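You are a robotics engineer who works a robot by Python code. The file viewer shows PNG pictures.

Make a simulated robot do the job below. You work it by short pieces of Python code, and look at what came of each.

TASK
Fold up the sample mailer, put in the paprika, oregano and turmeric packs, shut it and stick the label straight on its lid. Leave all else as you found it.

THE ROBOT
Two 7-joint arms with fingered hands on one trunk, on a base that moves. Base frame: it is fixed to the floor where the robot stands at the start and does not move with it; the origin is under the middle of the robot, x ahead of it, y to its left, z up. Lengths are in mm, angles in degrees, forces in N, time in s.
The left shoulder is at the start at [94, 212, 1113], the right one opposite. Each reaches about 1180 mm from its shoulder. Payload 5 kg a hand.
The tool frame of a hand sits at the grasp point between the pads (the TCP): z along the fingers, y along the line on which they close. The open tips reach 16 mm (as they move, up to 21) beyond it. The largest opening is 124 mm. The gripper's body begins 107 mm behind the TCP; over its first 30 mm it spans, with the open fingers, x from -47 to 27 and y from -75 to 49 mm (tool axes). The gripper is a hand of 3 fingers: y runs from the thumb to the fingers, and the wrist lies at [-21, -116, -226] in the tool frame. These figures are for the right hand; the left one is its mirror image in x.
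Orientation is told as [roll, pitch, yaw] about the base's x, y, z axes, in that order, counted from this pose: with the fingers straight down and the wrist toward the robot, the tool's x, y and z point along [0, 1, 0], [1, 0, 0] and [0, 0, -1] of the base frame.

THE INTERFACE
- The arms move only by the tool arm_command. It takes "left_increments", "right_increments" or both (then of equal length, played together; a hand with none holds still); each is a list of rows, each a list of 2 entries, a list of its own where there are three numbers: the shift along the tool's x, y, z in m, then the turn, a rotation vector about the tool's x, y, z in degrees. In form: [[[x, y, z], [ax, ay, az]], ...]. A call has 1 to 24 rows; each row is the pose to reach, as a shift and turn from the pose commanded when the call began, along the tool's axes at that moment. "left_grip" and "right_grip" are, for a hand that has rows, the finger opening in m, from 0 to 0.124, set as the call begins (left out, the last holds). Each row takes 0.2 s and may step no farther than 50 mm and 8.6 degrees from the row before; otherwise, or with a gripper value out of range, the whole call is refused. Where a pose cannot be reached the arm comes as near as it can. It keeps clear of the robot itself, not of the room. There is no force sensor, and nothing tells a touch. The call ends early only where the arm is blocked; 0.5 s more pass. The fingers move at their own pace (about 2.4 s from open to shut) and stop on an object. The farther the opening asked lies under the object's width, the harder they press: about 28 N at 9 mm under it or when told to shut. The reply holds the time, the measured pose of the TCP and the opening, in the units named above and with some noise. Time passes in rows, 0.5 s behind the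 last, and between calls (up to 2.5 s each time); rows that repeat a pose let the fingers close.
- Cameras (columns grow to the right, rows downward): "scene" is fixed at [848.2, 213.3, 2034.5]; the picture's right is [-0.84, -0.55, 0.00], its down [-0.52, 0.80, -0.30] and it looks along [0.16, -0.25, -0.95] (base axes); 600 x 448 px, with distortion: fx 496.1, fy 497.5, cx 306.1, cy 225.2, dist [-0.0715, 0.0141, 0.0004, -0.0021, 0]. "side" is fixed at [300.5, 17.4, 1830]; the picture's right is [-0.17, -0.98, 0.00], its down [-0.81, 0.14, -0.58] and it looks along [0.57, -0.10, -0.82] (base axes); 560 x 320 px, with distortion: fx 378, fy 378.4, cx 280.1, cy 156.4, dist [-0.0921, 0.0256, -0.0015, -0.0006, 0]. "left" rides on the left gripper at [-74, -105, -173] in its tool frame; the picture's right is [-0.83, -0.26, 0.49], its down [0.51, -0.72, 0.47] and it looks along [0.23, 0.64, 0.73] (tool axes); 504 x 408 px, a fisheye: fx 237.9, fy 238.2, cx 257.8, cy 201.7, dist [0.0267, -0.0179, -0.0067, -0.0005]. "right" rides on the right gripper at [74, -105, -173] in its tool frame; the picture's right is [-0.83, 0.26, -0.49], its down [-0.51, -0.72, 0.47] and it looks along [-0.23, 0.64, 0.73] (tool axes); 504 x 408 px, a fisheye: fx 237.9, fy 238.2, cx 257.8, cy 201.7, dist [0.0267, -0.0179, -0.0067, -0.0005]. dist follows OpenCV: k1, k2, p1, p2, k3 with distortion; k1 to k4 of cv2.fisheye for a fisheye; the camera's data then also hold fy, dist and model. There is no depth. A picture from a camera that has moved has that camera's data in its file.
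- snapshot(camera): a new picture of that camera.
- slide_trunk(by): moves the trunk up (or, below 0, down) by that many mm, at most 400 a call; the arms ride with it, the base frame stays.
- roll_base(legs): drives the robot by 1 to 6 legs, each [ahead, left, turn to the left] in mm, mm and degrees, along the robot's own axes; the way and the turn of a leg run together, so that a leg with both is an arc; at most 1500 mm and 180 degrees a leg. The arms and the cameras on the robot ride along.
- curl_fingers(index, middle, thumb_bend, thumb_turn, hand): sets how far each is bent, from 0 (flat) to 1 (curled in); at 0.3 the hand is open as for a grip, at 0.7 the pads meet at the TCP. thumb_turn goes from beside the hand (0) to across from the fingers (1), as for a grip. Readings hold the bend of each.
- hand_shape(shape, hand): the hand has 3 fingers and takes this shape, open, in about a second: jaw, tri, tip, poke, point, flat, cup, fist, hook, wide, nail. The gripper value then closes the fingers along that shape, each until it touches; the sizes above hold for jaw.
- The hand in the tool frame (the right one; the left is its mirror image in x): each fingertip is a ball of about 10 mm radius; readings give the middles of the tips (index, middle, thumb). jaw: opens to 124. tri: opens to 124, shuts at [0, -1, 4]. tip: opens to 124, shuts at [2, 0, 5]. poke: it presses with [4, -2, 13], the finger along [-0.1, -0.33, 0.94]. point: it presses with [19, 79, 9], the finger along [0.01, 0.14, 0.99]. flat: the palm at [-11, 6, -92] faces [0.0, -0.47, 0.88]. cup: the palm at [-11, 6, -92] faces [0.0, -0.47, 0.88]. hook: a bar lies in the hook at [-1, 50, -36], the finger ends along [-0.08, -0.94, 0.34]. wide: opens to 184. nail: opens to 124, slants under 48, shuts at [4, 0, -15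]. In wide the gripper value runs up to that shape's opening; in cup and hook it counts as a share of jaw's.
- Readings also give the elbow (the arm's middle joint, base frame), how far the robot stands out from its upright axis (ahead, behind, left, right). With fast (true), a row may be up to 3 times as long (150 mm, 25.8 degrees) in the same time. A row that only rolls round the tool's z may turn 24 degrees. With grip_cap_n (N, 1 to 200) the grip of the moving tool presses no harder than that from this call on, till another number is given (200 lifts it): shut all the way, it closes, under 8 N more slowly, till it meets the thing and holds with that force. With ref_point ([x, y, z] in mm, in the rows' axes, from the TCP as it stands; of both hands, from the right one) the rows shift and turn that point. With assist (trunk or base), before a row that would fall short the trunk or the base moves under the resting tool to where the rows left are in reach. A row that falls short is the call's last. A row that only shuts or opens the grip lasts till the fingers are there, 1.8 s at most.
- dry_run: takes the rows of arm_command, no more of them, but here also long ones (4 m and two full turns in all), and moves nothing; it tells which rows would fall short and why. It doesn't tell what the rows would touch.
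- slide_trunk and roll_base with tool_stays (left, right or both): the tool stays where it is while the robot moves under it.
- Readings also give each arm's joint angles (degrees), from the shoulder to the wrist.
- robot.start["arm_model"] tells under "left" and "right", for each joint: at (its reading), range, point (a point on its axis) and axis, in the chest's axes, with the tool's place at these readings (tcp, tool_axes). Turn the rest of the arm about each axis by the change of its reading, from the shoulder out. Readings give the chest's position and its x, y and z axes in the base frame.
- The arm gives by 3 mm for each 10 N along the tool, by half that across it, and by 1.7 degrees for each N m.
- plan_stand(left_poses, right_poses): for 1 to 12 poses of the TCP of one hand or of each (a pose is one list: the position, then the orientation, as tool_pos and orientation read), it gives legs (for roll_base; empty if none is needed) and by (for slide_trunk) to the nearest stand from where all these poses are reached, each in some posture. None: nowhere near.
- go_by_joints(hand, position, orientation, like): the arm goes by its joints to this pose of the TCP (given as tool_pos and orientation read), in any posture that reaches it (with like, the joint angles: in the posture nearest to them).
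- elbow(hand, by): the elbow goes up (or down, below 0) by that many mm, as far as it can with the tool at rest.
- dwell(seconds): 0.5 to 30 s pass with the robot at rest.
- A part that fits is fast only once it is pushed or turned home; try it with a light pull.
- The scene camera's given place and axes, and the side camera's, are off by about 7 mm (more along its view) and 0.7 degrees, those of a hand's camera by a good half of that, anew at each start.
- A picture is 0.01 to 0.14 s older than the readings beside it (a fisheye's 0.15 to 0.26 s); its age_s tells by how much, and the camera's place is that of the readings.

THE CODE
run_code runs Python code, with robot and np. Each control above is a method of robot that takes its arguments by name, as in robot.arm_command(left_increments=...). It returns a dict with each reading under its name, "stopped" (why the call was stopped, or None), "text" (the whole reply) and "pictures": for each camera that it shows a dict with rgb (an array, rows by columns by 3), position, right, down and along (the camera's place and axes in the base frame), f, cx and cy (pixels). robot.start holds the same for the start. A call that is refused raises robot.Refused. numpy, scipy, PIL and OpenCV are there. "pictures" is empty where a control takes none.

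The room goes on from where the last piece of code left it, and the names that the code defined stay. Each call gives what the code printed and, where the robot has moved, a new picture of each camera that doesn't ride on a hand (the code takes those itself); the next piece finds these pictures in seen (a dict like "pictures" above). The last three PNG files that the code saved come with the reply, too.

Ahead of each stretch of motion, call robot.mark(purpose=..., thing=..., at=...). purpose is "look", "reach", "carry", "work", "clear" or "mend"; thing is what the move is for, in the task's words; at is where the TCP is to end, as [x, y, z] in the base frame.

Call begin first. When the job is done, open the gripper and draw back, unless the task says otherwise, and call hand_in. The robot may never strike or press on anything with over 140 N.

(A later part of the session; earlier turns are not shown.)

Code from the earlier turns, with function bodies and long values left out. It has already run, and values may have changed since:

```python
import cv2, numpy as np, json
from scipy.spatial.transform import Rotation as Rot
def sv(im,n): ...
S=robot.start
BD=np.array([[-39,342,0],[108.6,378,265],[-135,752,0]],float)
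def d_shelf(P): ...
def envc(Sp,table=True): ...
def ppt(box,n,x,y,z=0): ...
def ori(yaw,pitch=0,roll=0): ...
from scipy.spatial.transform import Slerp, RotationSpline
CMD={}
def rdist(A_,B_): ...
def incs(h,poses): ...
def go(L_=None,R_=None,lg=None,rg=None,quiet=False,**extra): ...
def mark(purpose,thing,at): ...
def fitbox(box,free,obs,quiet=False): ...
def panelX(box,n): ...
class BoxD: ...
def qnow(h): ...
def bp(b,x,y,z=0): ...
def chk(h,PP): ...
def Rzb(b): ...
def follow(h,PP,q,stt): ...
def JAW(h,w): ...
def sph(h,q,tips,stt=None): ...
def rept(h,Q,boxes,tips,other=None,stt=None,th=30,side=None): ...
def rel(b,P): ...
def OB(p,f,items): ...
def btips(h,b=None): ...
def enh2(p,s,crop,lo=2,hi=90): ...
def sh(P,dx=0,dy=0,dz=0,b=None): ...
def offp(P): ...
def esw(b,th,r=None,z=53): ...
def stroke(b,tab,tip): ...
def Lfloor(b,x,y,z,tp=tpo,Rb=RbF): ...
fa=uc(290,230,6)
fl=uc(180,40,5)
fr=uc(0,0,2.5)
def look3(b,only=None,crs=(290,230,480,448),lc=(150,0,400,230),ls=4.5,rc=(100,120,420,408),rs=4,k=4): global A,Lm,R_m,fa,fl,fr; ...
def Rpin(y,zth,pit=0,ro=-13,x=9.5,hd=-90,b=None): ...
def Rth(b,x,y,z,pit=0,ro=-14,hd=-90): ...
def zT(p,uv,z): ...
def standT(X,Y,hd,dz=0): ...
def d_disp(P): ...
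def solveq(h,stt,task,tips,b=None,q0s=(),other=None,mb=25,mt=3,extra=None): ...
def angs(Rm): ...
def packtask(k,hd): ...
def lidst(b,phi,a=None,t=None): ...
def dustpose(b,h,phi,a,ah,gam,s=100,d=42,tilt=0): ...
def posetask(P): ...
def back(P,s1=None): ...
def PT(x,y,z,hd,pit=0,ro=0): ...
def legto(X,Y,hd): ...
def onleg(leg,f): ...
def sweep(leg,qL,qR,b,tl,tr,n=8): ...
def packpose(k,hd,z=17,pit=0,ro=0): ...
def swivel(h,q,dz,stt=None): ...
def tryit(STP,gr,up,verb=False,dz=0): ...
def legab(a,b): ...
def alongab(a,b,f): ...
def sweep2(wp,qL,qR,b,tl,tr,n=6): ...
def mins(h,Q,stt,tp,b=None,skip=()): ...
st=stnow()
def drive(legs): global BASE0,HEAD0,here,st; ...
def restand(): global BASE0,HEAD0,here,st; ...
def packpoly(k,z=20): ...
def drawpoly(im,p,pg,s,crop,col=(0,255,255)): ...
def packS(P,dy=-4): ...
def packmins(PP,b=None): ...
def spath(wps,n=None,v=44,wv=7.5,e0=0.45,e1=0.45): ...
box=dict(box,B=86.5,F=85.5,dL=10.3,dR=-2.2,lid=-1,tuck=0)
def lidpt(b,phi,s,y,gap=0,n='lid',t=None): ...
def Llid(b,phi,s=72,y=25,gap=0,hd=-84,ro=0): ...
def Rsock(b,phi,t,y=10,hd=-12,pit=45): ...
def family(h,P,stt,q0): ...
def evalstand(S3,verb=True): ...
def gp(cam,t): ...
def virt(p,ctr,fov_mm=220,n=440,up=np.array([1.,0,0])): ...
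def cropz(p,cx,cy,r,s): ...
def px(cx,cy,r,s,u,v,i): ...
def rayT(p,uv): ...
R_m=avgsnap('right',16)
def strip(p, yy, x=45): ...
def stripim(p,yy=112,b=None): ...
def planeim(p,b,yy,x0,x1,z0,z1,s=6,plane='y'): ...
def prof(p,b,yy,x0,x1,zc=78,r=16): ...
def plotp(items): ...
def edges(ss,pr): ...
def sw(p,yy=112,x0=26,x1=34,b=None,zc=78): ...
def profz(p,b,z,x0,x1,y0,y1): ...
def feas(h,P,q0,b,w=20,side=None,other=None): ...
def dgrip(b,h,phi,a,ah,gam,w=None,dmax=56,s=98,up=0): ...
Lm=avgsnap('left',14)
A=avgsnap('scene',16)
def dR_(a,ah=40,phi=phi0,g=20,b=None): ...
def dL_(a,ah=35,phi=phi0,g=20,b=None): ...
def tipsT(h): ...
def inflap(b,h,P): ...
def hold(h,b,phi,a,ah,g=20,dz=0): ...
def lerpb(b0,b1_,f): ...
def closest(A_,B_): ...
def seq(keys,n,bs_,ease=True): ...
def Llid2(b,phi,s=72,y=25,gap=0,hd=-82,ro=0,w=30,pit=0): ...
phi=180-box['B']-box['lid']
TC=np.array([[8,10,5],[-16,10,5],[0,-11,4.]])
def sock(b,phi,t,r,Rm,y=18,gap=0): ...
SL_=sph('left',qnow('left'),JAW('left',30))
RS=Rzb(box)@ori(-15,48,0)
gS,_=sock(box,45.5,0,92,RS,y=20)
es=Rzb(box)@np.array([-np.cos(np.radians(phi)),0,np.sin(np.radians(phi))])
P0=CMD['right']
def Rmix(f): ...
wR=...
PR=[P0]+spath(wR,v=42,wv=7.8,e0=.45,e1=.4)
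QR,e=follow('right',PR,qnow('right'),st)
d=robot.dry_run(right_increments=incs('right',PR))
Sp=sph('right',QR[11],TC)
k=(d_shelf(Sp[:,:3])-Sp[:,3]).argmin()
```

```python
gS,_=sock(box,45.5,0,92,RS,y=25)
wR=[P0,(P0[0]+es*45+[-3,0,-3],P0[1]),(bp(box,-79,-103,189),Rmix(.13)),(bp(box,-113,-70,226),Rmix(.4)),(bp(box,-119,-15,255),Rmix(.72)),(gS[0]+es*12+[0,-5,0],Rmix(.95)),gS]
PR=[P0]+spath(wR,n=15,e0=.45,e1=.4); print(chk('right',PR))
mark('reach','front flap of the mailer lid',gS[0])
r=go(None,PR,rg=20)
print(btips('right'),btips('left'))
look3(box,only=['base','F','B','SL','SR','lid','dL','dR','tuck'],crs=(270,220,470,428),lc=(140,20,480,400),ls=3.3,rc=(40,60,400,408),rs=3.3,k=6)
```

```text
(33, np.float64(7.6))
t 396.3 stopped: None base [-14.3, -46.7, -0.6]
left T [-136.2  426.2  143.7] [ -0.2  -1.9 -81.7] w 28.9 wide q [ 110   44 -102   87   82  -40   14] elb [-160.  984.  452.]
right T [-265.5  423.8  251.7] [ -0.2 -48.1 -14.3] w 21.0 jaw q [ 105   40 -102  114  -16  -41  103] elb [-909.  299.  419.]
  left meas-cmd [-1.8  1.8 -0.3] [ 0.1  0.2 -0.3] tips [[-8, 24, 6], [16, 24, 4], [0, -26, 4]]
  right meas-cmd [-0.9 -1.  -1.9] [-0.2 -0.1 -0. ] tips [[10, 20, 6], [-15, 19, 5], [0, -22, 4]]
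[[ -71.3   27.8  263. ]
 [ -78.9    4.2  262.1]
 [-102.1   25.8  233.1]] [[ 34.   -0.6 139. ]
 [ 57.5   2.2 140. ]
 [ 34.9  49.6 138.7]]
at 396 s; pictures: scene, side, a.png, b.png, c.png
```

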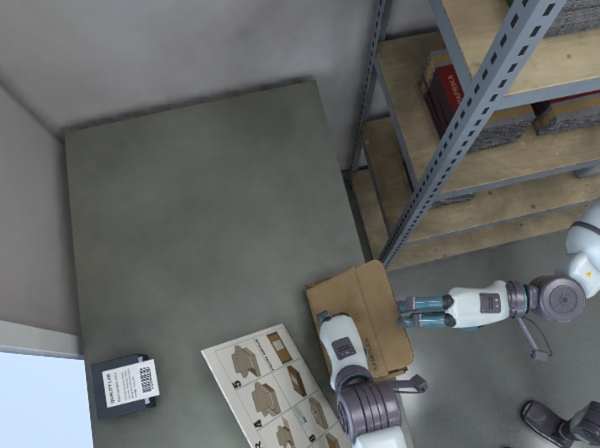

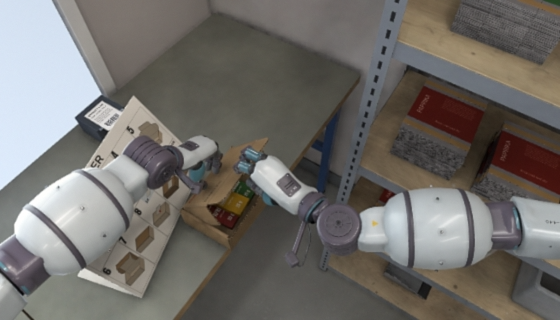

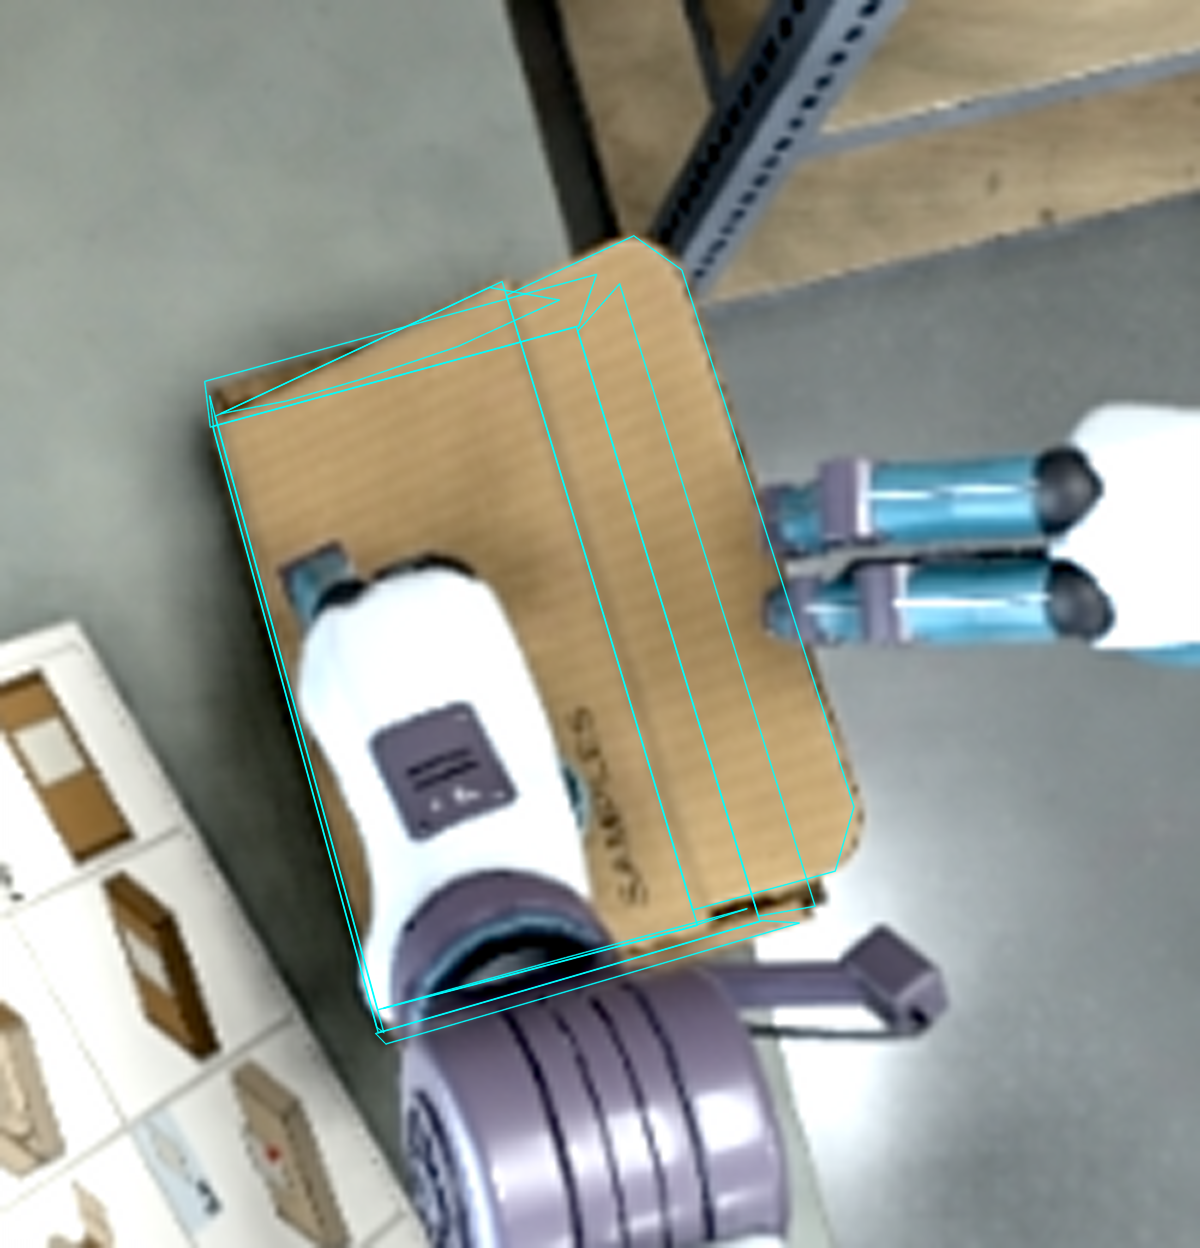

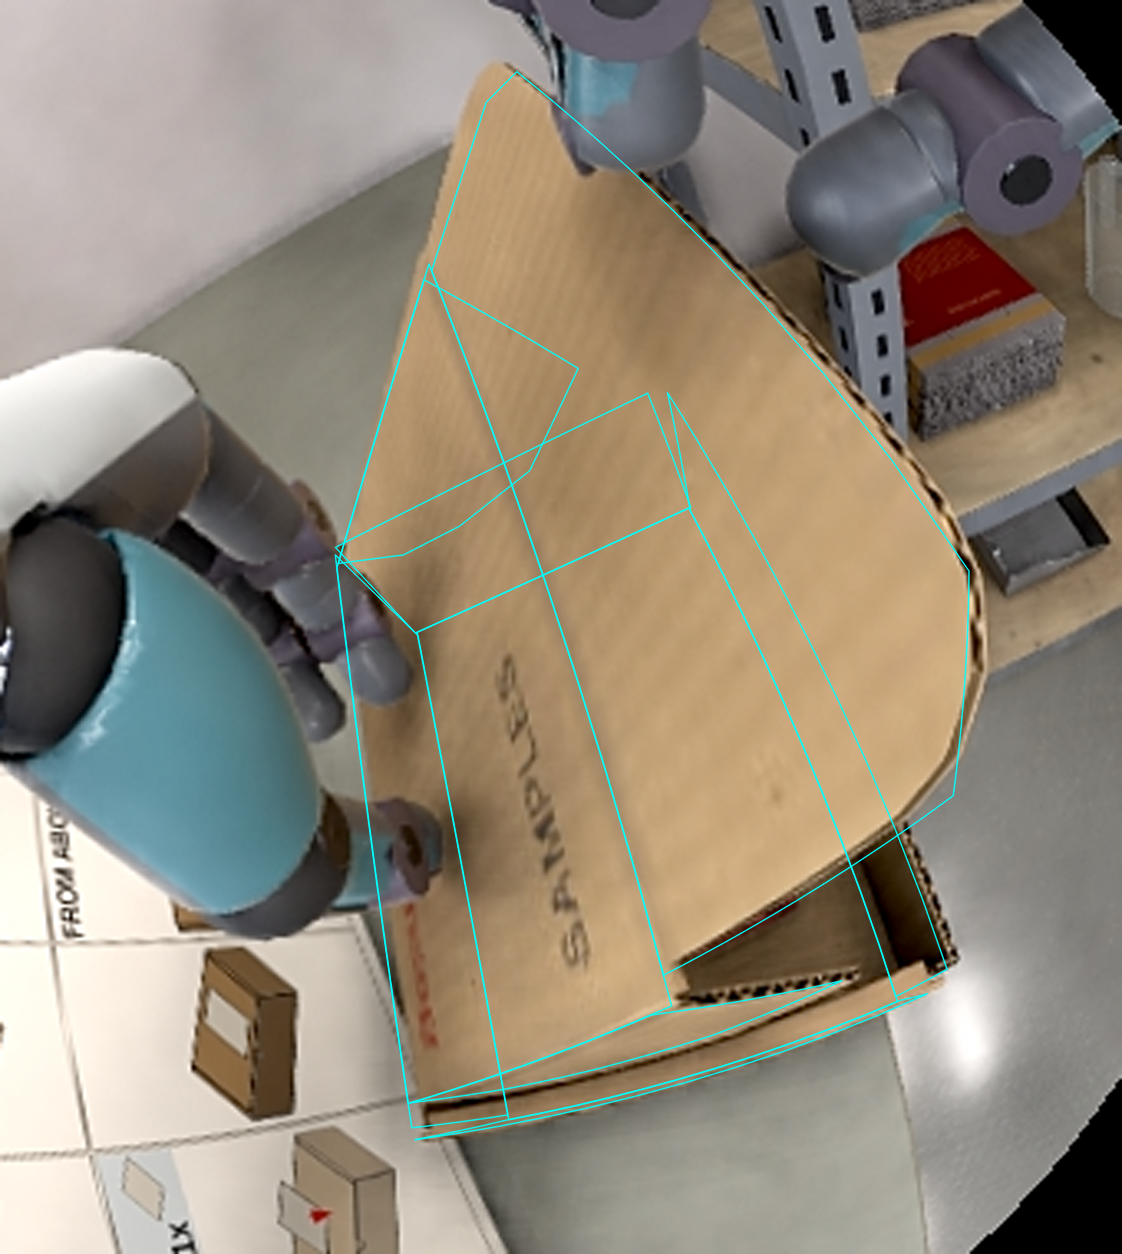

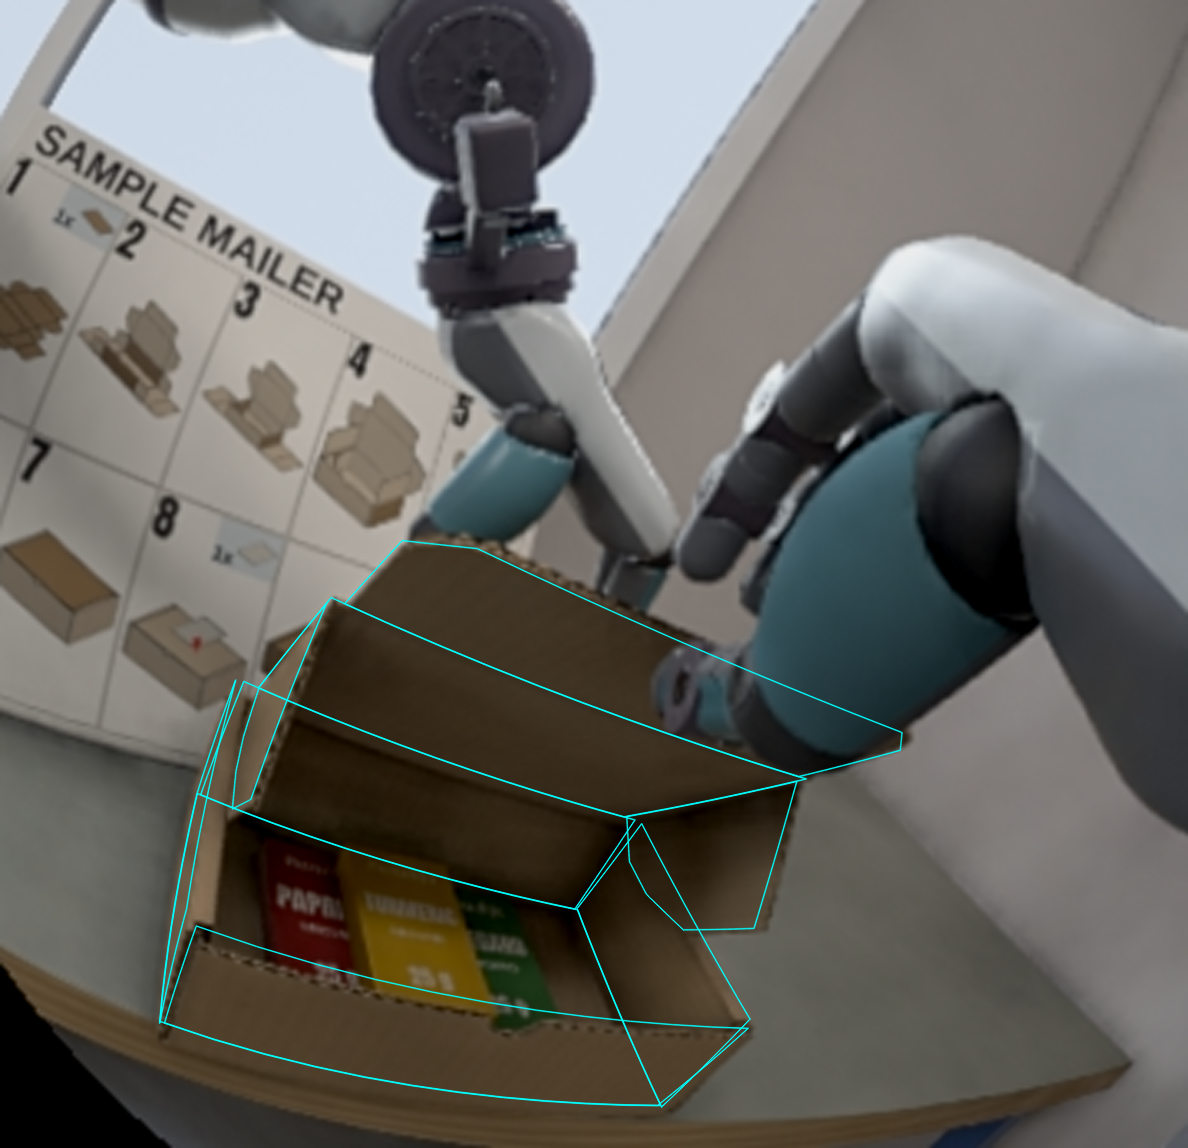

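```python
box.update(c=(-176.2,401.2),lid=44.3,F=83)
oR=np.array([.9,1,1.9])
def sk(phi,t,r,gap=0,b=None):
    P,bb=sock(b or box,phi,t,r,RS,y=25,gap=gap); return (P[0]+oR,P[1])
keys=[(46.2,0,90),(46.2,0,86),(46.2,1,79),(46.2,5,73),(46,12,70.5),(45.8,21,67.5),(45.6,31,65),(45.4,41,63.5),(45.2,50,62.5),(45,58,61.5),(45,62,61)]
PR=[sk(*k) for k in keys]
L0=CMD['left']; PL=[L0]*4+[sh(L0,-.9*f,0,-.9*f) for f in np.linspace(.3,1.3,7)]
print(chk('right',PR))
mark('work','front flap of the mailer lid',PR[-1][0])
r=go(PL,PR,rg=0)
print(btips('right'),btips('left'))
bq=lidst(box,45,89,62)
look3(bq,only=['base','F','B','SL','SR','lid','dL','dR','tuck'],crs=(270,220,470,428),lc=(140,20,480,400),ls=3.3,rc=(40,60,400,408),rs=3.3,k=6)
```

```text
(13, np.float64(0.0))
t 398.9 stopped: None base [-14.3, -46.8, -0.7]
left T [-138.1  425.1  141.4] [ -0.1  -1.9 -81.8] w 31.1 wide q [ 110   44 -102   87   82  -40   14] elb [-163.  982.  452.]
right T [-278.8  423.3  173.5] [ -0.1 -48.1 -14.1] w 0.0 jaw q [  97   40 -102  112  -28  -41  107] elb [-914.  306.  365.]
  left meas-cmd [-2.5  0.6 -1.4] [ 0.1  0.1 -0.4] tips [[-8, 24, 5], [16, 24, 4], [0, -26, 4]]
  right meas-cmd [-1.7 -1.7 -0.4] [-0.1 -0.1  0.3] tips [[8, 6, 4], [-16, 9, 5], [-1, -10, 3]]
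[[ -93.5   29.1  175.9]
 [ -97.4    5.1  177.1]
 [-107.1   23.2  164.5]] [[ 33.6  -1.4 137.4]
 [ 57.1   1.6 137.8]
 [ 34.6  49.1 136.4]]
at 399 s; pictures: scene, side, a.png, b.png, c.png
```

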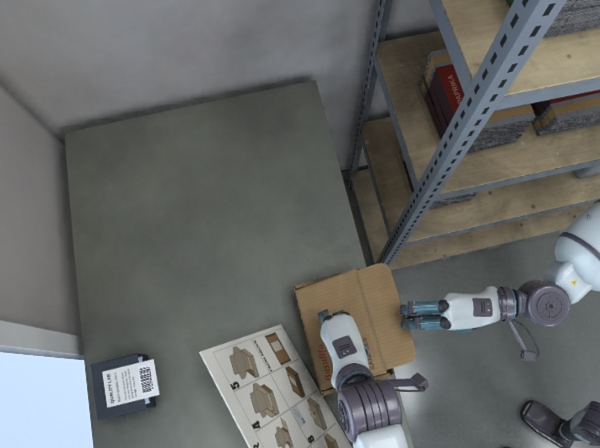

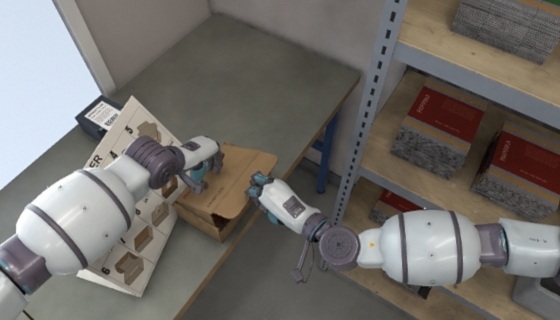

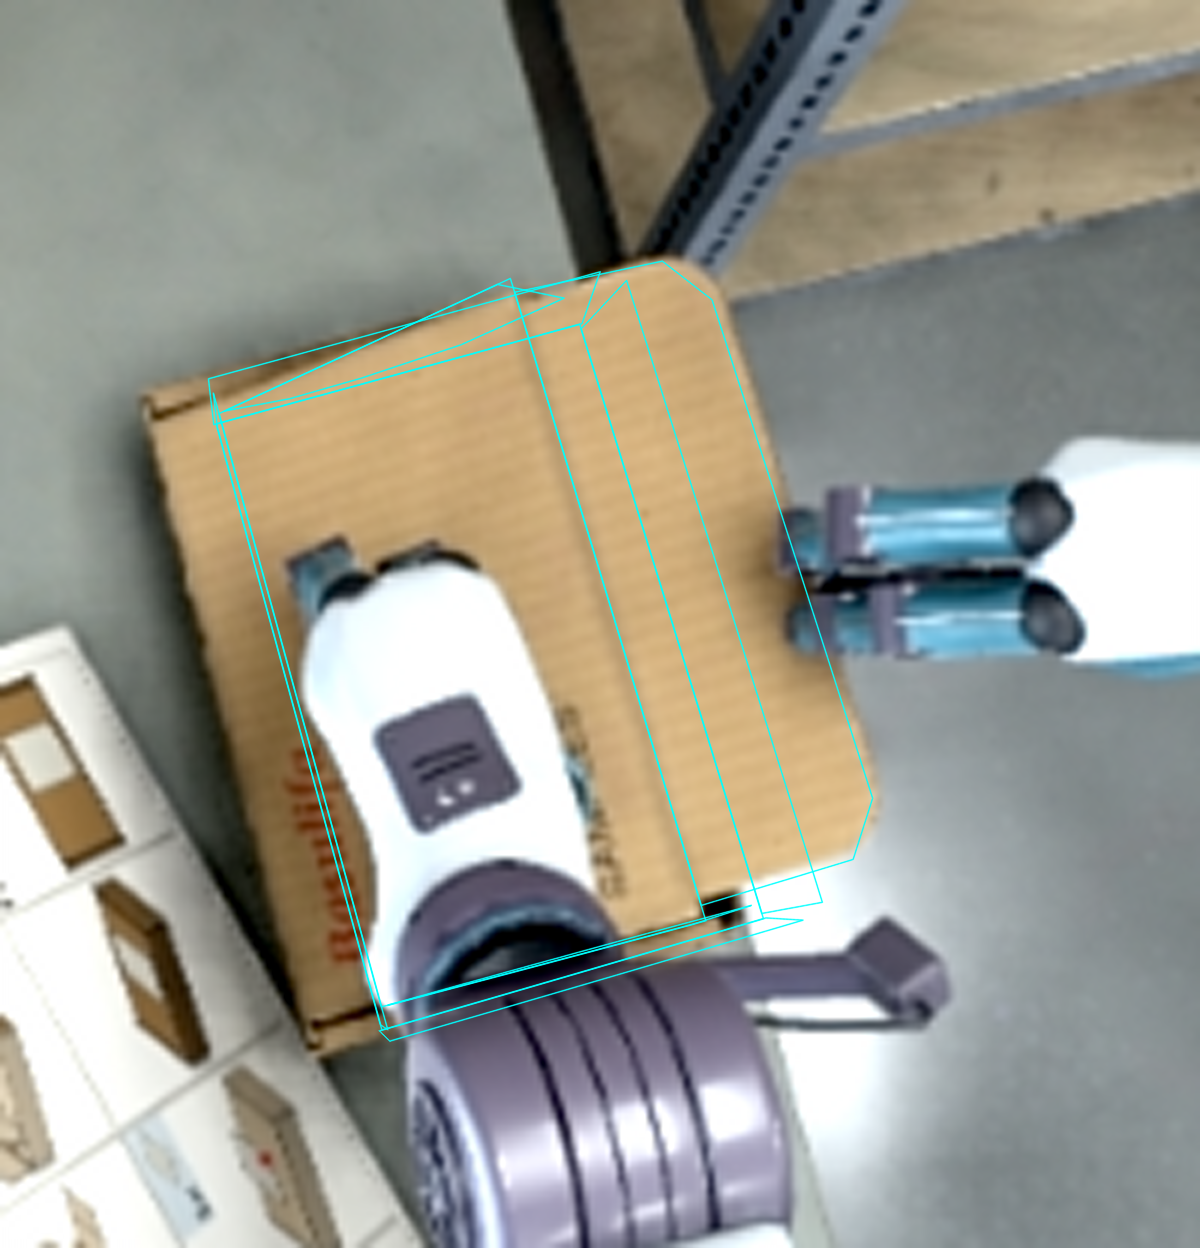

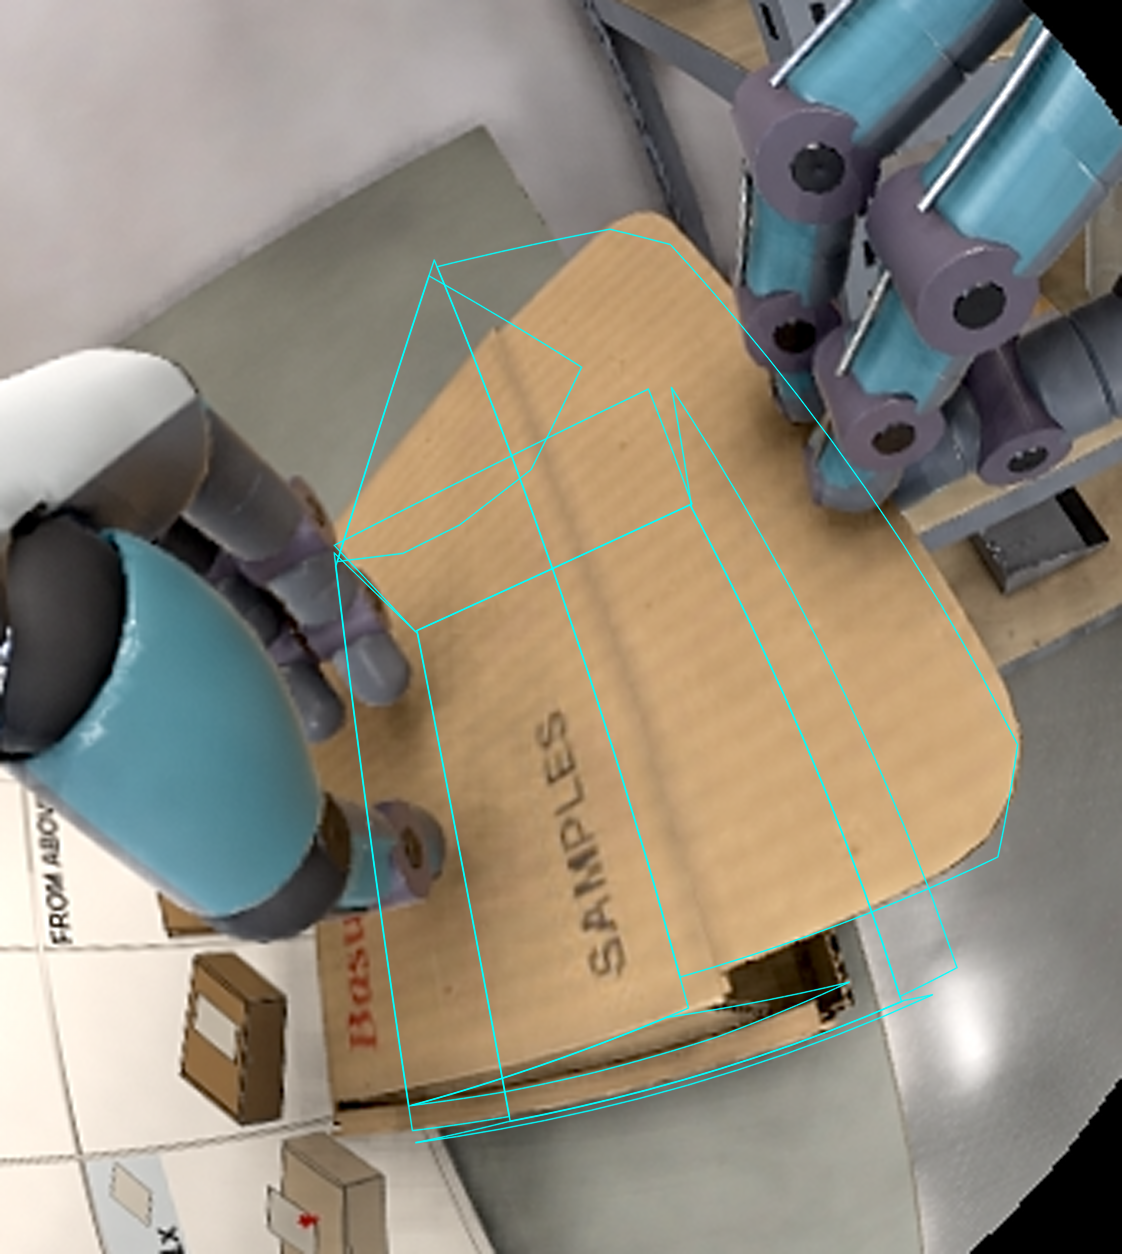

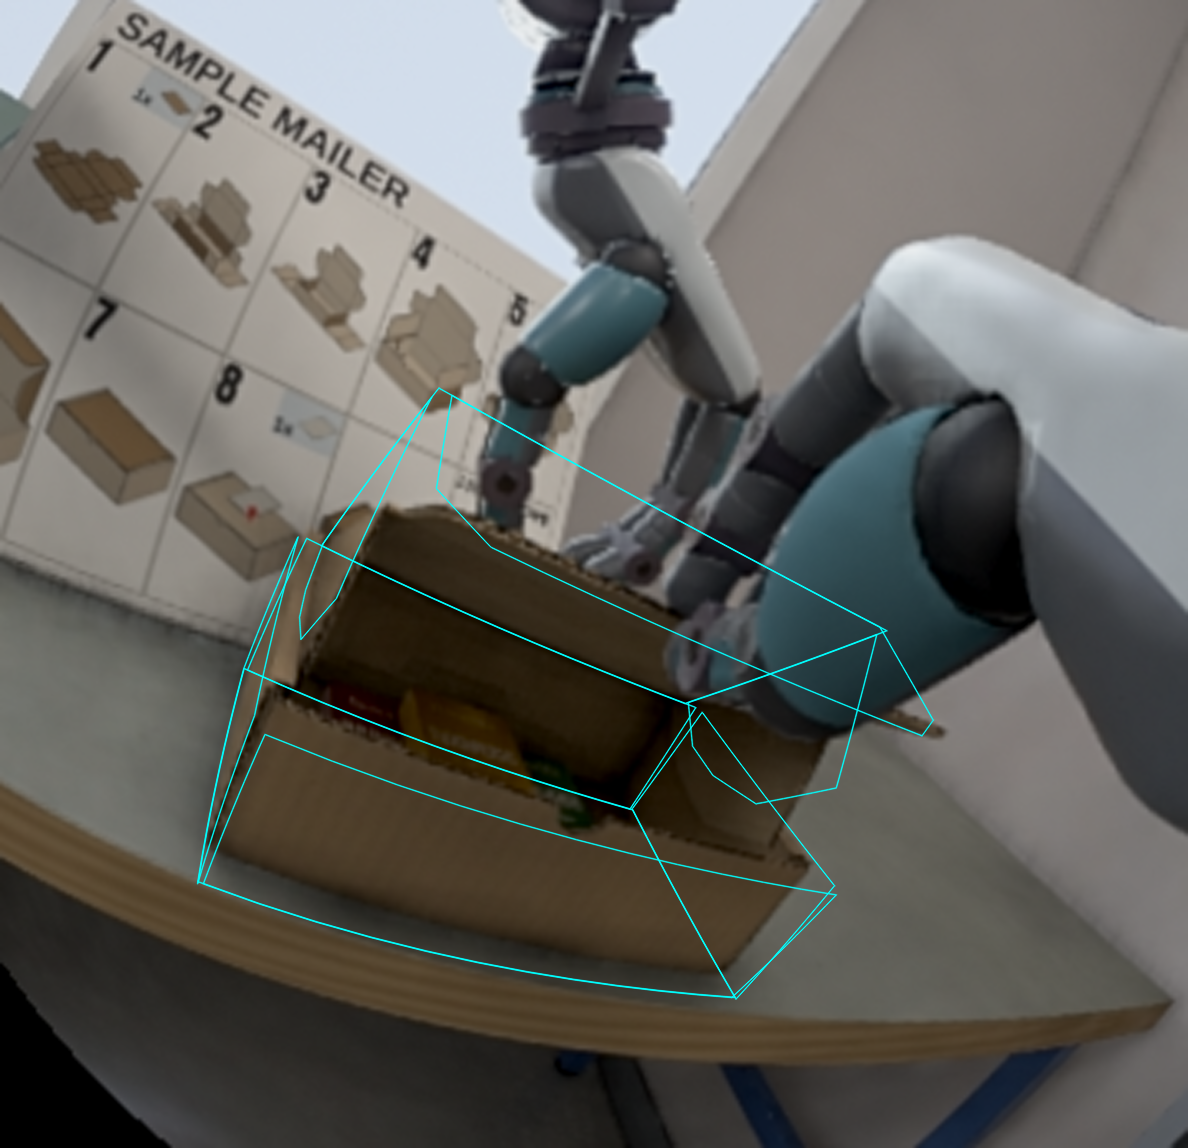

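```python
obs=OB(A,fa,[('lid',(302,-111,0),(510,298)),('lid',(302,111,0),(703,915)),('lid',(154,-111,0),(148,420)),('lid',(154,111,0),(308,1022)),('SR',(77,-196.6,0),(145,392)),('SL',(77,196.6,0),(315,1052))])
obs+=OB(Lm,fl,[('lid',(302,-111,0),(495,328)),('lid',(302,111,0),(727,997)),('lid',(154,111,0),(335,1100)),('F',(-154,118,0),(852,1005)),('tuck',(372,88,0),(1018,740)),('tuck',(372,-88,0),(675,228))])
obs+=OB(R_m,fr,[('F',(-154,118,0),(272,690)),('F',(-76,118,0),(215,850)),('F',(-76,-118,0),(722,968)),('F',(-154,-118,0),(812,858))])
b3=fitbox(dict(bq,c=(-150,401),lid=63,tuck=8),['x','y','yaw','lid','tuck','F','B'],obs); print('phi',180-b3['B']-b3['lid'])
for t_ in (396.3,): 
    p=gp('scene',t_)
f_=fa
print('board top corner before',np.ravel(zT(p,fa(76,621),265)).round(),'now',np.ravel(zT(A,fa(65,625),265)).round())
im0=enh2(p,3,(190,310,370,448),2,95); im1=enh2(A,3,(190,310,370,448),2,95); sv(np.hstack([im0,im1]),'a.png')
print(BoxD(b3,['tuck']).local(tipsT('right')).round(1))
```

```text
{'c': (-153.9, 398.2), 'yaw': -0.3, 'B': 88.1, 'lid': 65.4, 'F': 86.8, 'dL': 89.0, 'eBL': 90.0, 'eFL': 90.0, 'z': 1.0, 'SL': 88.5, 'TL': 90.0, 'IL': 90.0, 'dR': 89.0, 'eFR': 90.0, 'eBR': 90.0, 'SR': 87.0, 'rx': 0.0, 'ry': 0.0, 'TR': 90.0, 'IR': 90.0, 'tuck': 9.8} res [[0.3, -1.6], [-1.8, 0.1], [1.4, -0.9], [-0.1, -1.0], [1.2, -1.9], [0.8, -0.9], [0.1, 0.6], [-0.0, 2.2], [0.3, 1.5], [0.7, -0.3], [-0.0, -2.7], [-0.2, 1.0], [2.2, -1.9], [-0.0, -3.0], [-1.5, -0.4], [-0.4, -0.1]]
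phi 26.491458792859575
board top corner before [-34. 376. 265.] now [-30. 376. 265.]
[[[370.6  30.5 -11.7]
  [374.3   6.5 -11.9]
  [380.3  24.4   3. ]]]
at 399 s; pictures: a.png
```

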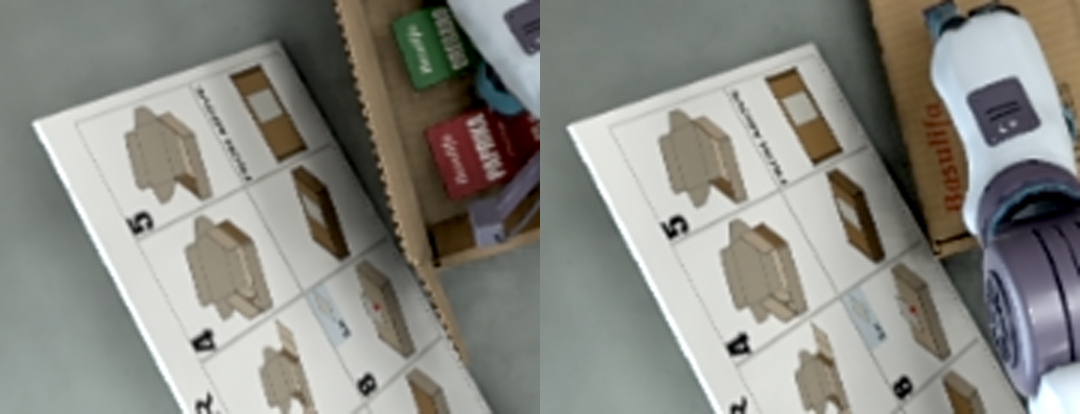

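```python
BD=[np.array(x)+np.array([4,0,0]) for x in BD] if isinstance(BD,list) else BD+np.array([4,0,0])
box.update(c=b3['c'],yaw=b3['yaw'],lid=b3['lid'],B=b3['B'],F=86,tuck=10)
tL=np.array(S['left_fingertips']); oL=np.array([2.3,-1,.8])
def back(b,gap=0,z=71,y=26):
    Rm=Rzb(b)@ori(-82,2,0); x=76+z/np.tan(np.radians(b['B']))+10.75+gap
    return bp(b,x,y,z)-Rm@((tL[0]+tL[2])/2)+oL,Rm
P0=CMD['left']; g=back(box,2)
wL=[P0,(bp(box,68,26,130),P0[1]),(bp(box,98,26,103),g[1]),sh(g,4,0,6),g]
PL=spath(wL,v=28,e0=.4,e1=.3); print(len(PL),chk('left',PL))
QL,e=follow('left',PL,qnow('left'),st); print(e); rept('left',QL,box,tL)
print([round(envc(sph('left',q,tL))['board']) for q in QL], np.array([rel(box,(g[0]-oL+g[1]@t,g[1]))[0] for t in tL]).round(1))
```

```text
7 (23, np.float64(0.5))
0.23417965721791928
0 [27, 26, 142] [110, 44, -102, 85, 83, -40, 13]  | lid:17#26
1 [46, 26, 138] [109, 44, -101, 82, 85, -40, 9]  | lid:21#26
2 [67, 26, 130] [108, 43, -100, 79, 88, -39, 4]  | lid:24#26
3 [87, 26, 118] [107, 42, -100, 75, 91, -39, -1]  | B:23#26 lid:21#26
4 [99, 26, 99] [105, 42, -99, 72, 93, -38, -5] board:36 | B:12#26 lid:12#26
5 [102, 25, 82] [104, 41, -99, 71, 94, -37, -6] board:26 | B:8#13 lid:8#13
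6 [98, 25, 76] [103, 41, -99, 71, 93, -37, -5] board:27 | B:3#25 lid:3#25
[118, 101, 78, 56, 36, 26, 27] [[ 90.8   0.8  71.5]
 [114.2   4.   71.9]
 [ 91.4  51.2  70.5]]
at 399 s; pictures: none, as the robot has not moved
```

```python
mark('mend','rear wall of the mailer',g[0])
bE=dict(box,c=(-177,398.2),yaw=0,B=89.5)
gE=back(bE,0); PLp=[(g[0]+(gE[0]-g[0])*f,gE[1]) for f in (.1,.22,.36,.5,.64,.78,.91,1)]
R0_=CMD['right']; gR_=sk(43,60,64,b=bE); print((gR_[0]-R0_[0]).round(1),(gE[0]-g[0]).round(1))
PRp=[(R0_[0]+(gR_[0]-R0_[0])*f,R0_[1]) for f in (0,0,0,.1,.3,.55,.8,1)]
r=go(PL+PLp,[R0_]*len(PL)+PRp)
print(btips('right',bE),btips('left',bE))
bq=lidst(bE,43,89,60)
look3(bq,only=['base','F','B','SL','SR','lid','dL','dR','tuck'],crs=(270,220,470,428),lc=(140,20,480,400),ls=3.3,rc=(40,60,400,408),rs=3.3,k=6)
```

```text
[-7.  -1.9 -4.6] [-27.    0.5   0. ]
t 402.3 stopped: None base [-14.3, -46.7, -0.6]
left T [-81.9 423.8  76.2] [  0.   -1.8 -82.1] w 30.0 wide q [ 104   42 -101   76   88  -36    1] elb [-164.  964.  411.]
right T [-287.5  423.4  169.6] [ -0.5 -48.4 -13.9] w 0.0 jaw q [  96   42 -102  112  -28  -41  107] elb [-925.  309.  359.]
  left meas-cmd [ 1.2  0.9 -0.1] [ 0.2  0.  -0.1] tips [[-9, 24, 4], [16, 24, 4], [-1, -28, 4]]
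  right meas-cmd [-3.4  0.3  0.3] [-0.4 -0.3  0.2] tips [[8, 6, 4], [-16, 9, 5], [-1, -12, 5]]
[[-101.7   31.2  172. ]
 [-105.4    7.2  173.4]
 [-114.9   24.8  157.8]] [[ 89.9   0.4  72.6]
 [114.    3.8  72.6]
 [ 90.3  52.8  71.3]]
at 402 s; pictures: scene, side, a.png, b.png, c.png
```

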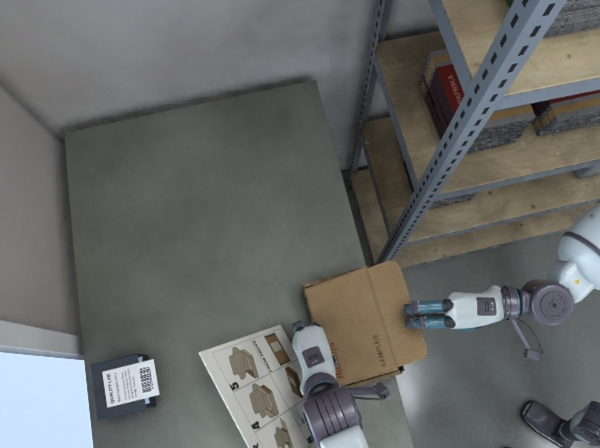

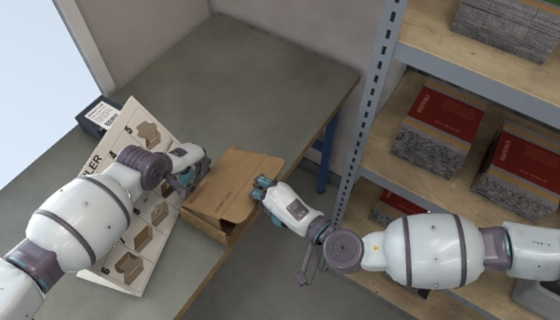

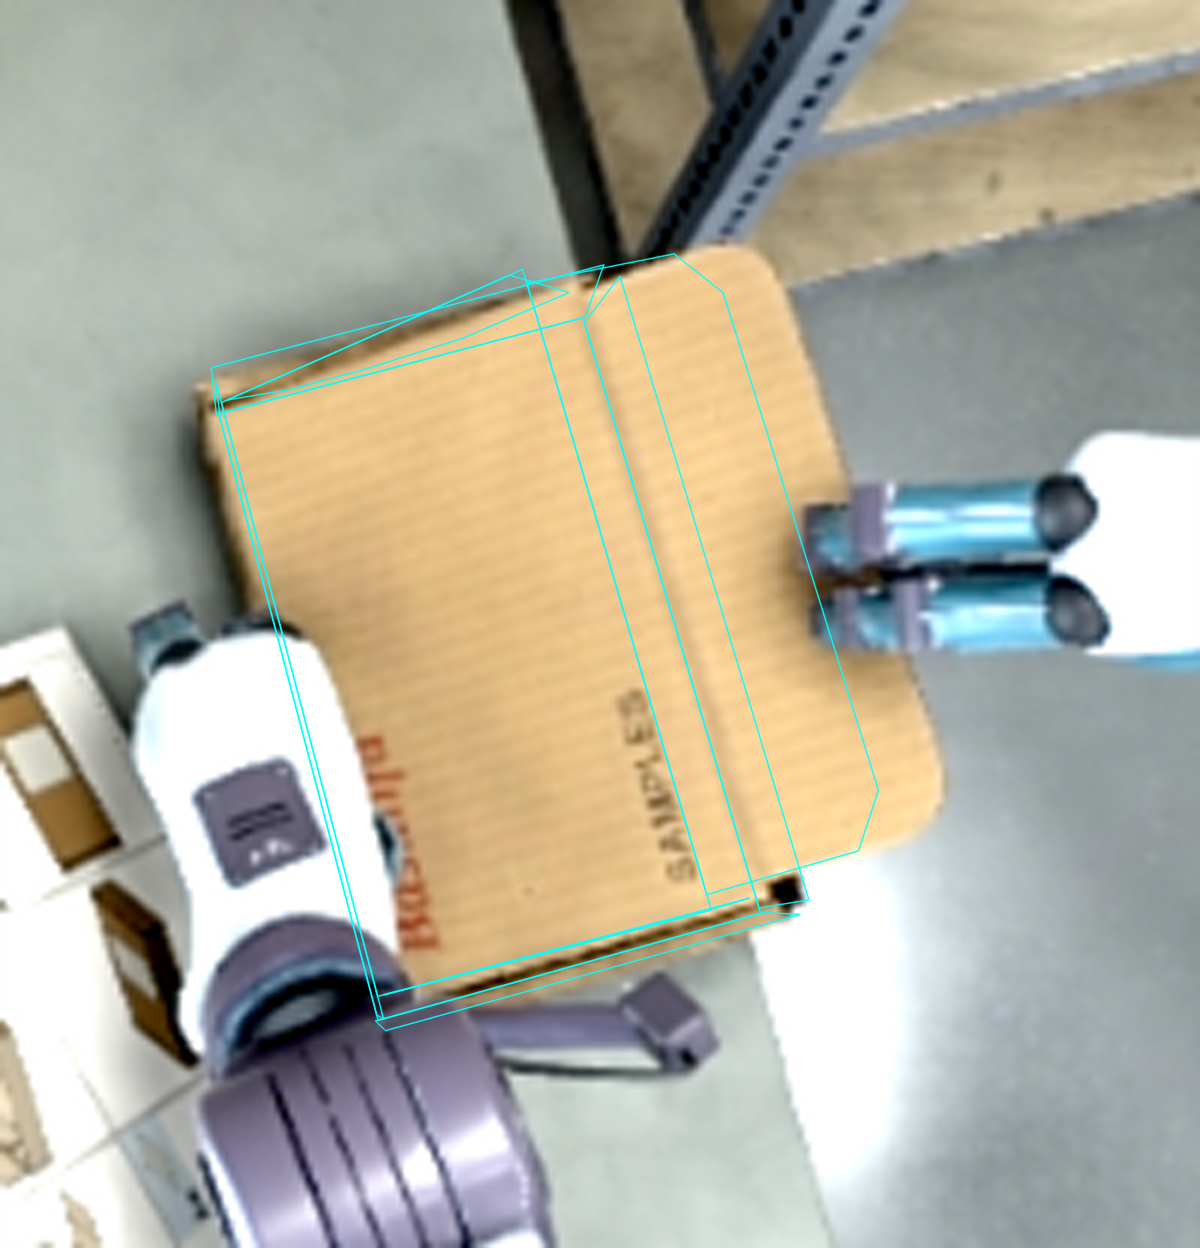

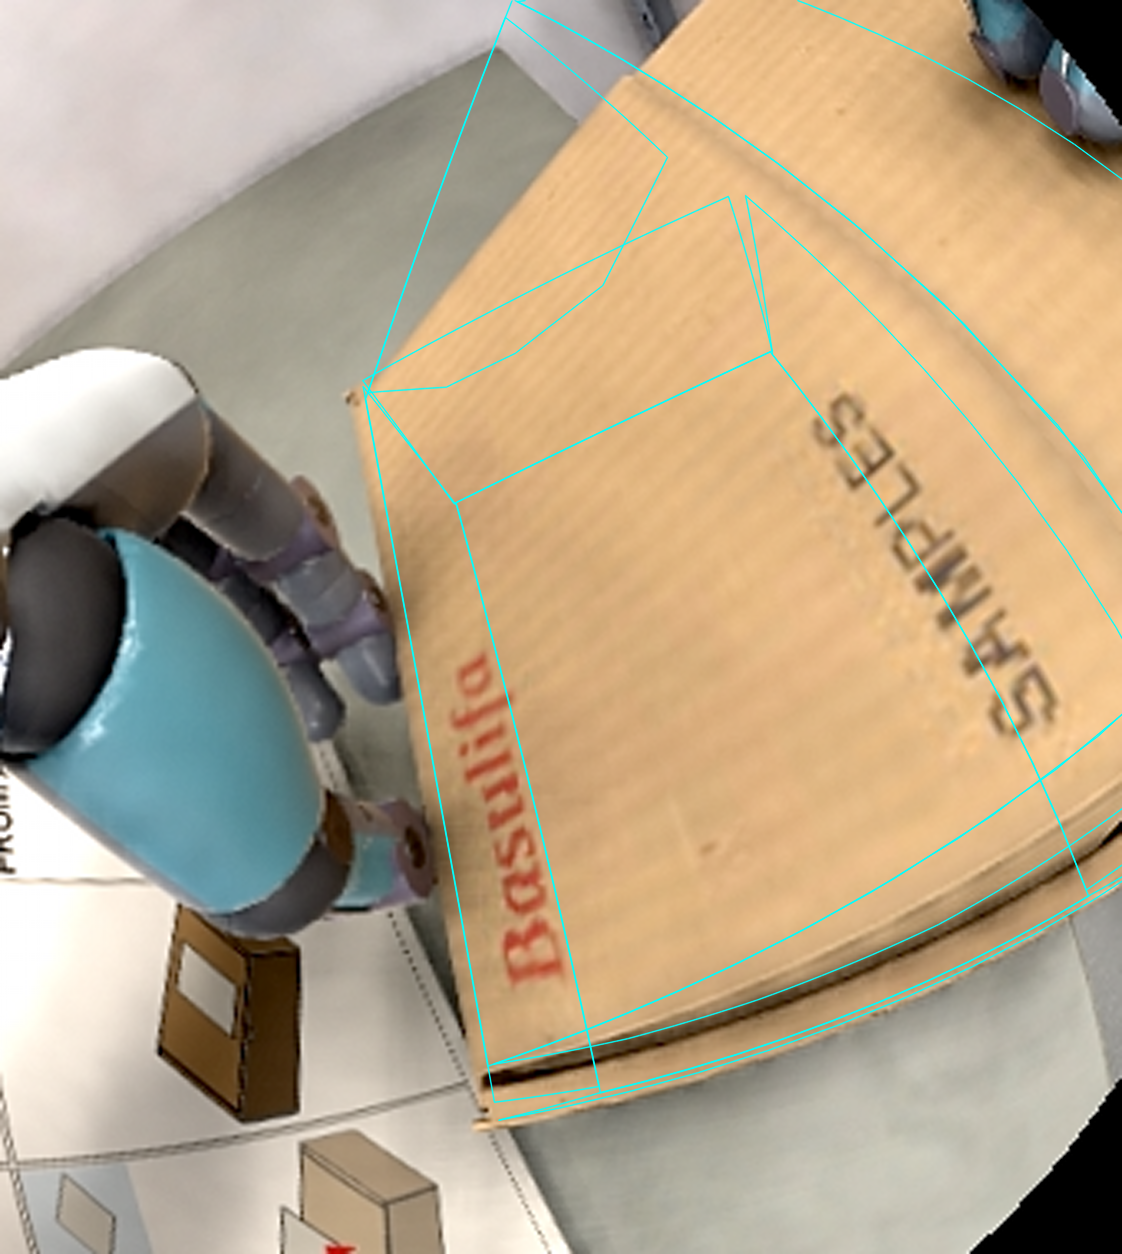

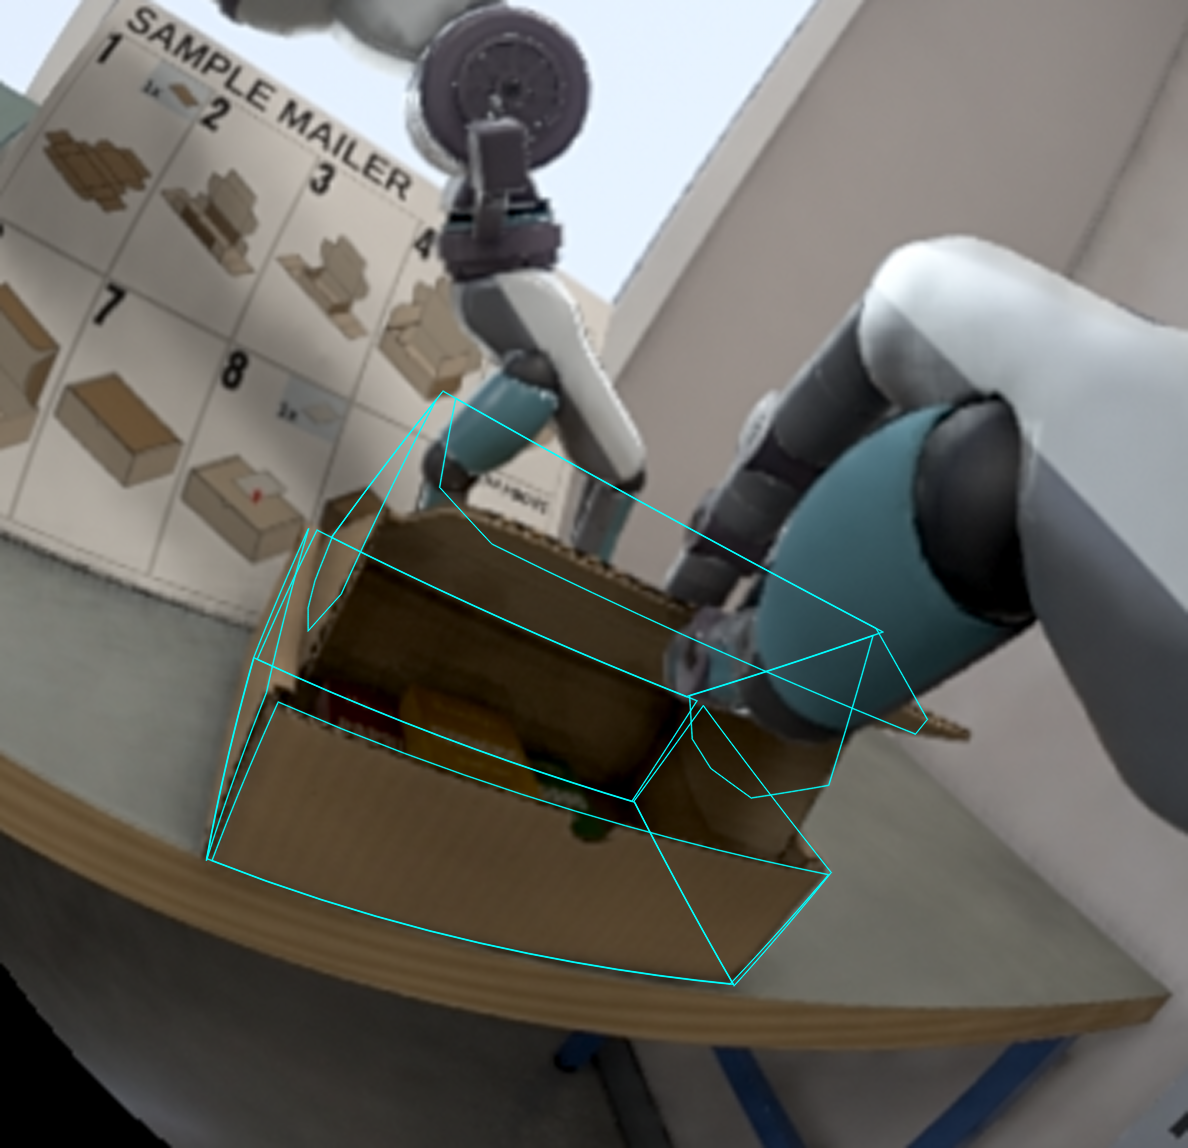

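```python
obs=OB(A,fa,[('lid',(302,-111,0),(572,283)),('lid',(302,111,0),(765,897)),('lid',(154,-111,0),(205,410)),('SR',(77,-196.6,0),(196,385)),('SL',(-77,196.6,0),(800,918)),('tuck',(372,-60,0),(812,350)),('tuck',(372,60,0),(915,680))])
obs+=OB(Lm,fl,[('lid',(302,-111,0),(625,76)),('lid',(154,111,0),(485,1070)),('lid',(154,-111,0),(352,412))])
obs+=OB(R_m,fr,[('F',(-154,118,0),(275,700)),('F',(-76,118,0),(207,858)),('F',(-76,-118,0),(732,985)),('F',(-154,-118,0),(830,875))])
b3=fitbox(dict(bE,lid=65,tuck=10),['x','y','yaw','lid','tuck','F'],obs); phi=180-b3['B']-b3['lid']; print('phi',phi)
print(BoxD(b3,['tuck']).local(tipsT('right')).round(1)-[302,0,0]); print(btips('left',b3))
q=qnow('right')
def pinchT(b,phi,t,r,pit,y=24,hd=-15):
    bb=lidst(b,phi,89,t); Rm=Rzb(b)@ori(hd,pit,0); return (ppt(bb,'tuck',302+r,y,0)-Rm@np.array([0,-1.5,4]),Rm),bb
for ph,t,r,pit in [(26,10,51,60),(26,10,49,75),(28,18,49,90),(33,35,49,100),(38,55,49,102),(41,68,49,102)]:
    P,bb=pinchT(b3,ph,t,r,pit); q,s=feas('right',P,q,bb,0); Sp=sph('right',q,TC); print(ph,t,pit,s,'tab',round(envc(Sp)['table']),Sp[-8:,2].round())
```

```text
{'c': (-174.4, 399.5), 'yaw': 0.8, 'B': 89.5, 'lid': 65.3, 'F': 83.6, 'dL': 89.0, 'eBL': 90.0, 'eFL': 90.0, 'z': 1.0, 'SL': 88.5, 'TL': 90.0, 'IL': 90.0, 'dR': 89.0, 'eFR': 90.0, 'eBR': 90.0, 'SR': 87.0, 'rx': 0.0, 'ry': 0.0, 'TR': 90.0, 'IR': 90.0, 'tuck': 11.2} res [[-0.3, -1.2], [-0.1, -0.2], [1.0, -0.4], [0.8, -1.6], [-0.6, -0.5], [-1.4, 0.2], [0.1, 1.3], [0.3, -0.0], [-0.0, 3.3], [1.0, -1.9], [0.3, 1.7], [1.2, -0.1], [-2.0, -2.5], [-1.2, -0.7]]
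phi 25.223283551990704
[[[ 52.5  31.4 -17.7]
  [ 56.7   7.4 -18.1]
  [ 62.   25.1  -0.8]]]
[[ 87.3  -2.1  72.6]
 [111.4   1.1  72.6]
 [ 88.3  50.4  71.3]]
26 10 60 e0.0 p[-129, 24, 161] ang[-14, 60, 0] q[85, 41, -95, 109, -52, -42, 119] sh51 bd264 | tuck:-2#26 tab 144 [291. 276. 261. 247. 232. 218. 203. 188.]
26 10 75 e0.0 p[-128, 24, 160] ang[-14, 75, 0] q[76, 38, -90, 102, -79, -49, 135] sh75 bd264 | tuck:-1#26 tab 140 [236. 220. 204. 187. 171. 155. 139. 123.]
28 18 90 e0.0 p[-127, 24, 158] ang[-14, 90, 0] q[72, 34, -89, 92, -97, -62, 148] sh99 bd261 | tuck:-1#26 tab 131 [199. 180. 160. 141. 121. 101.  82.  62.]
33 35 100 e0.1 p[-121, 24, 159] ang[-14, 100, 0] q[71, 29, -89, 84, -105, -72, 154] sh117 bd255 | tuck:-1#26 tab 120 [181. 159. 137. 115.  93.  71.  49.  27.]
38 55 102 e0.0 p[-112, 25, 156] ang[-14, 102, 0] q[71, 27, -89, 81, -106, -74, 155] sh125 bd246 | tuck:-1#26 tab 112 [176. 153. 131. 109.  86.  64.  41.  19.]
41 68 102 e0.1 p[-104, 25, 154] ang[-14, 102, 0] q[71, 26, -89, 79, -106, -74, 155] sh128 bd238 | tuck:-2#26 tab 108 [175. 152. 130. 107.  85.  62.  40.  17.]
at 402 s; pictures: none, as the robot has not moved
```

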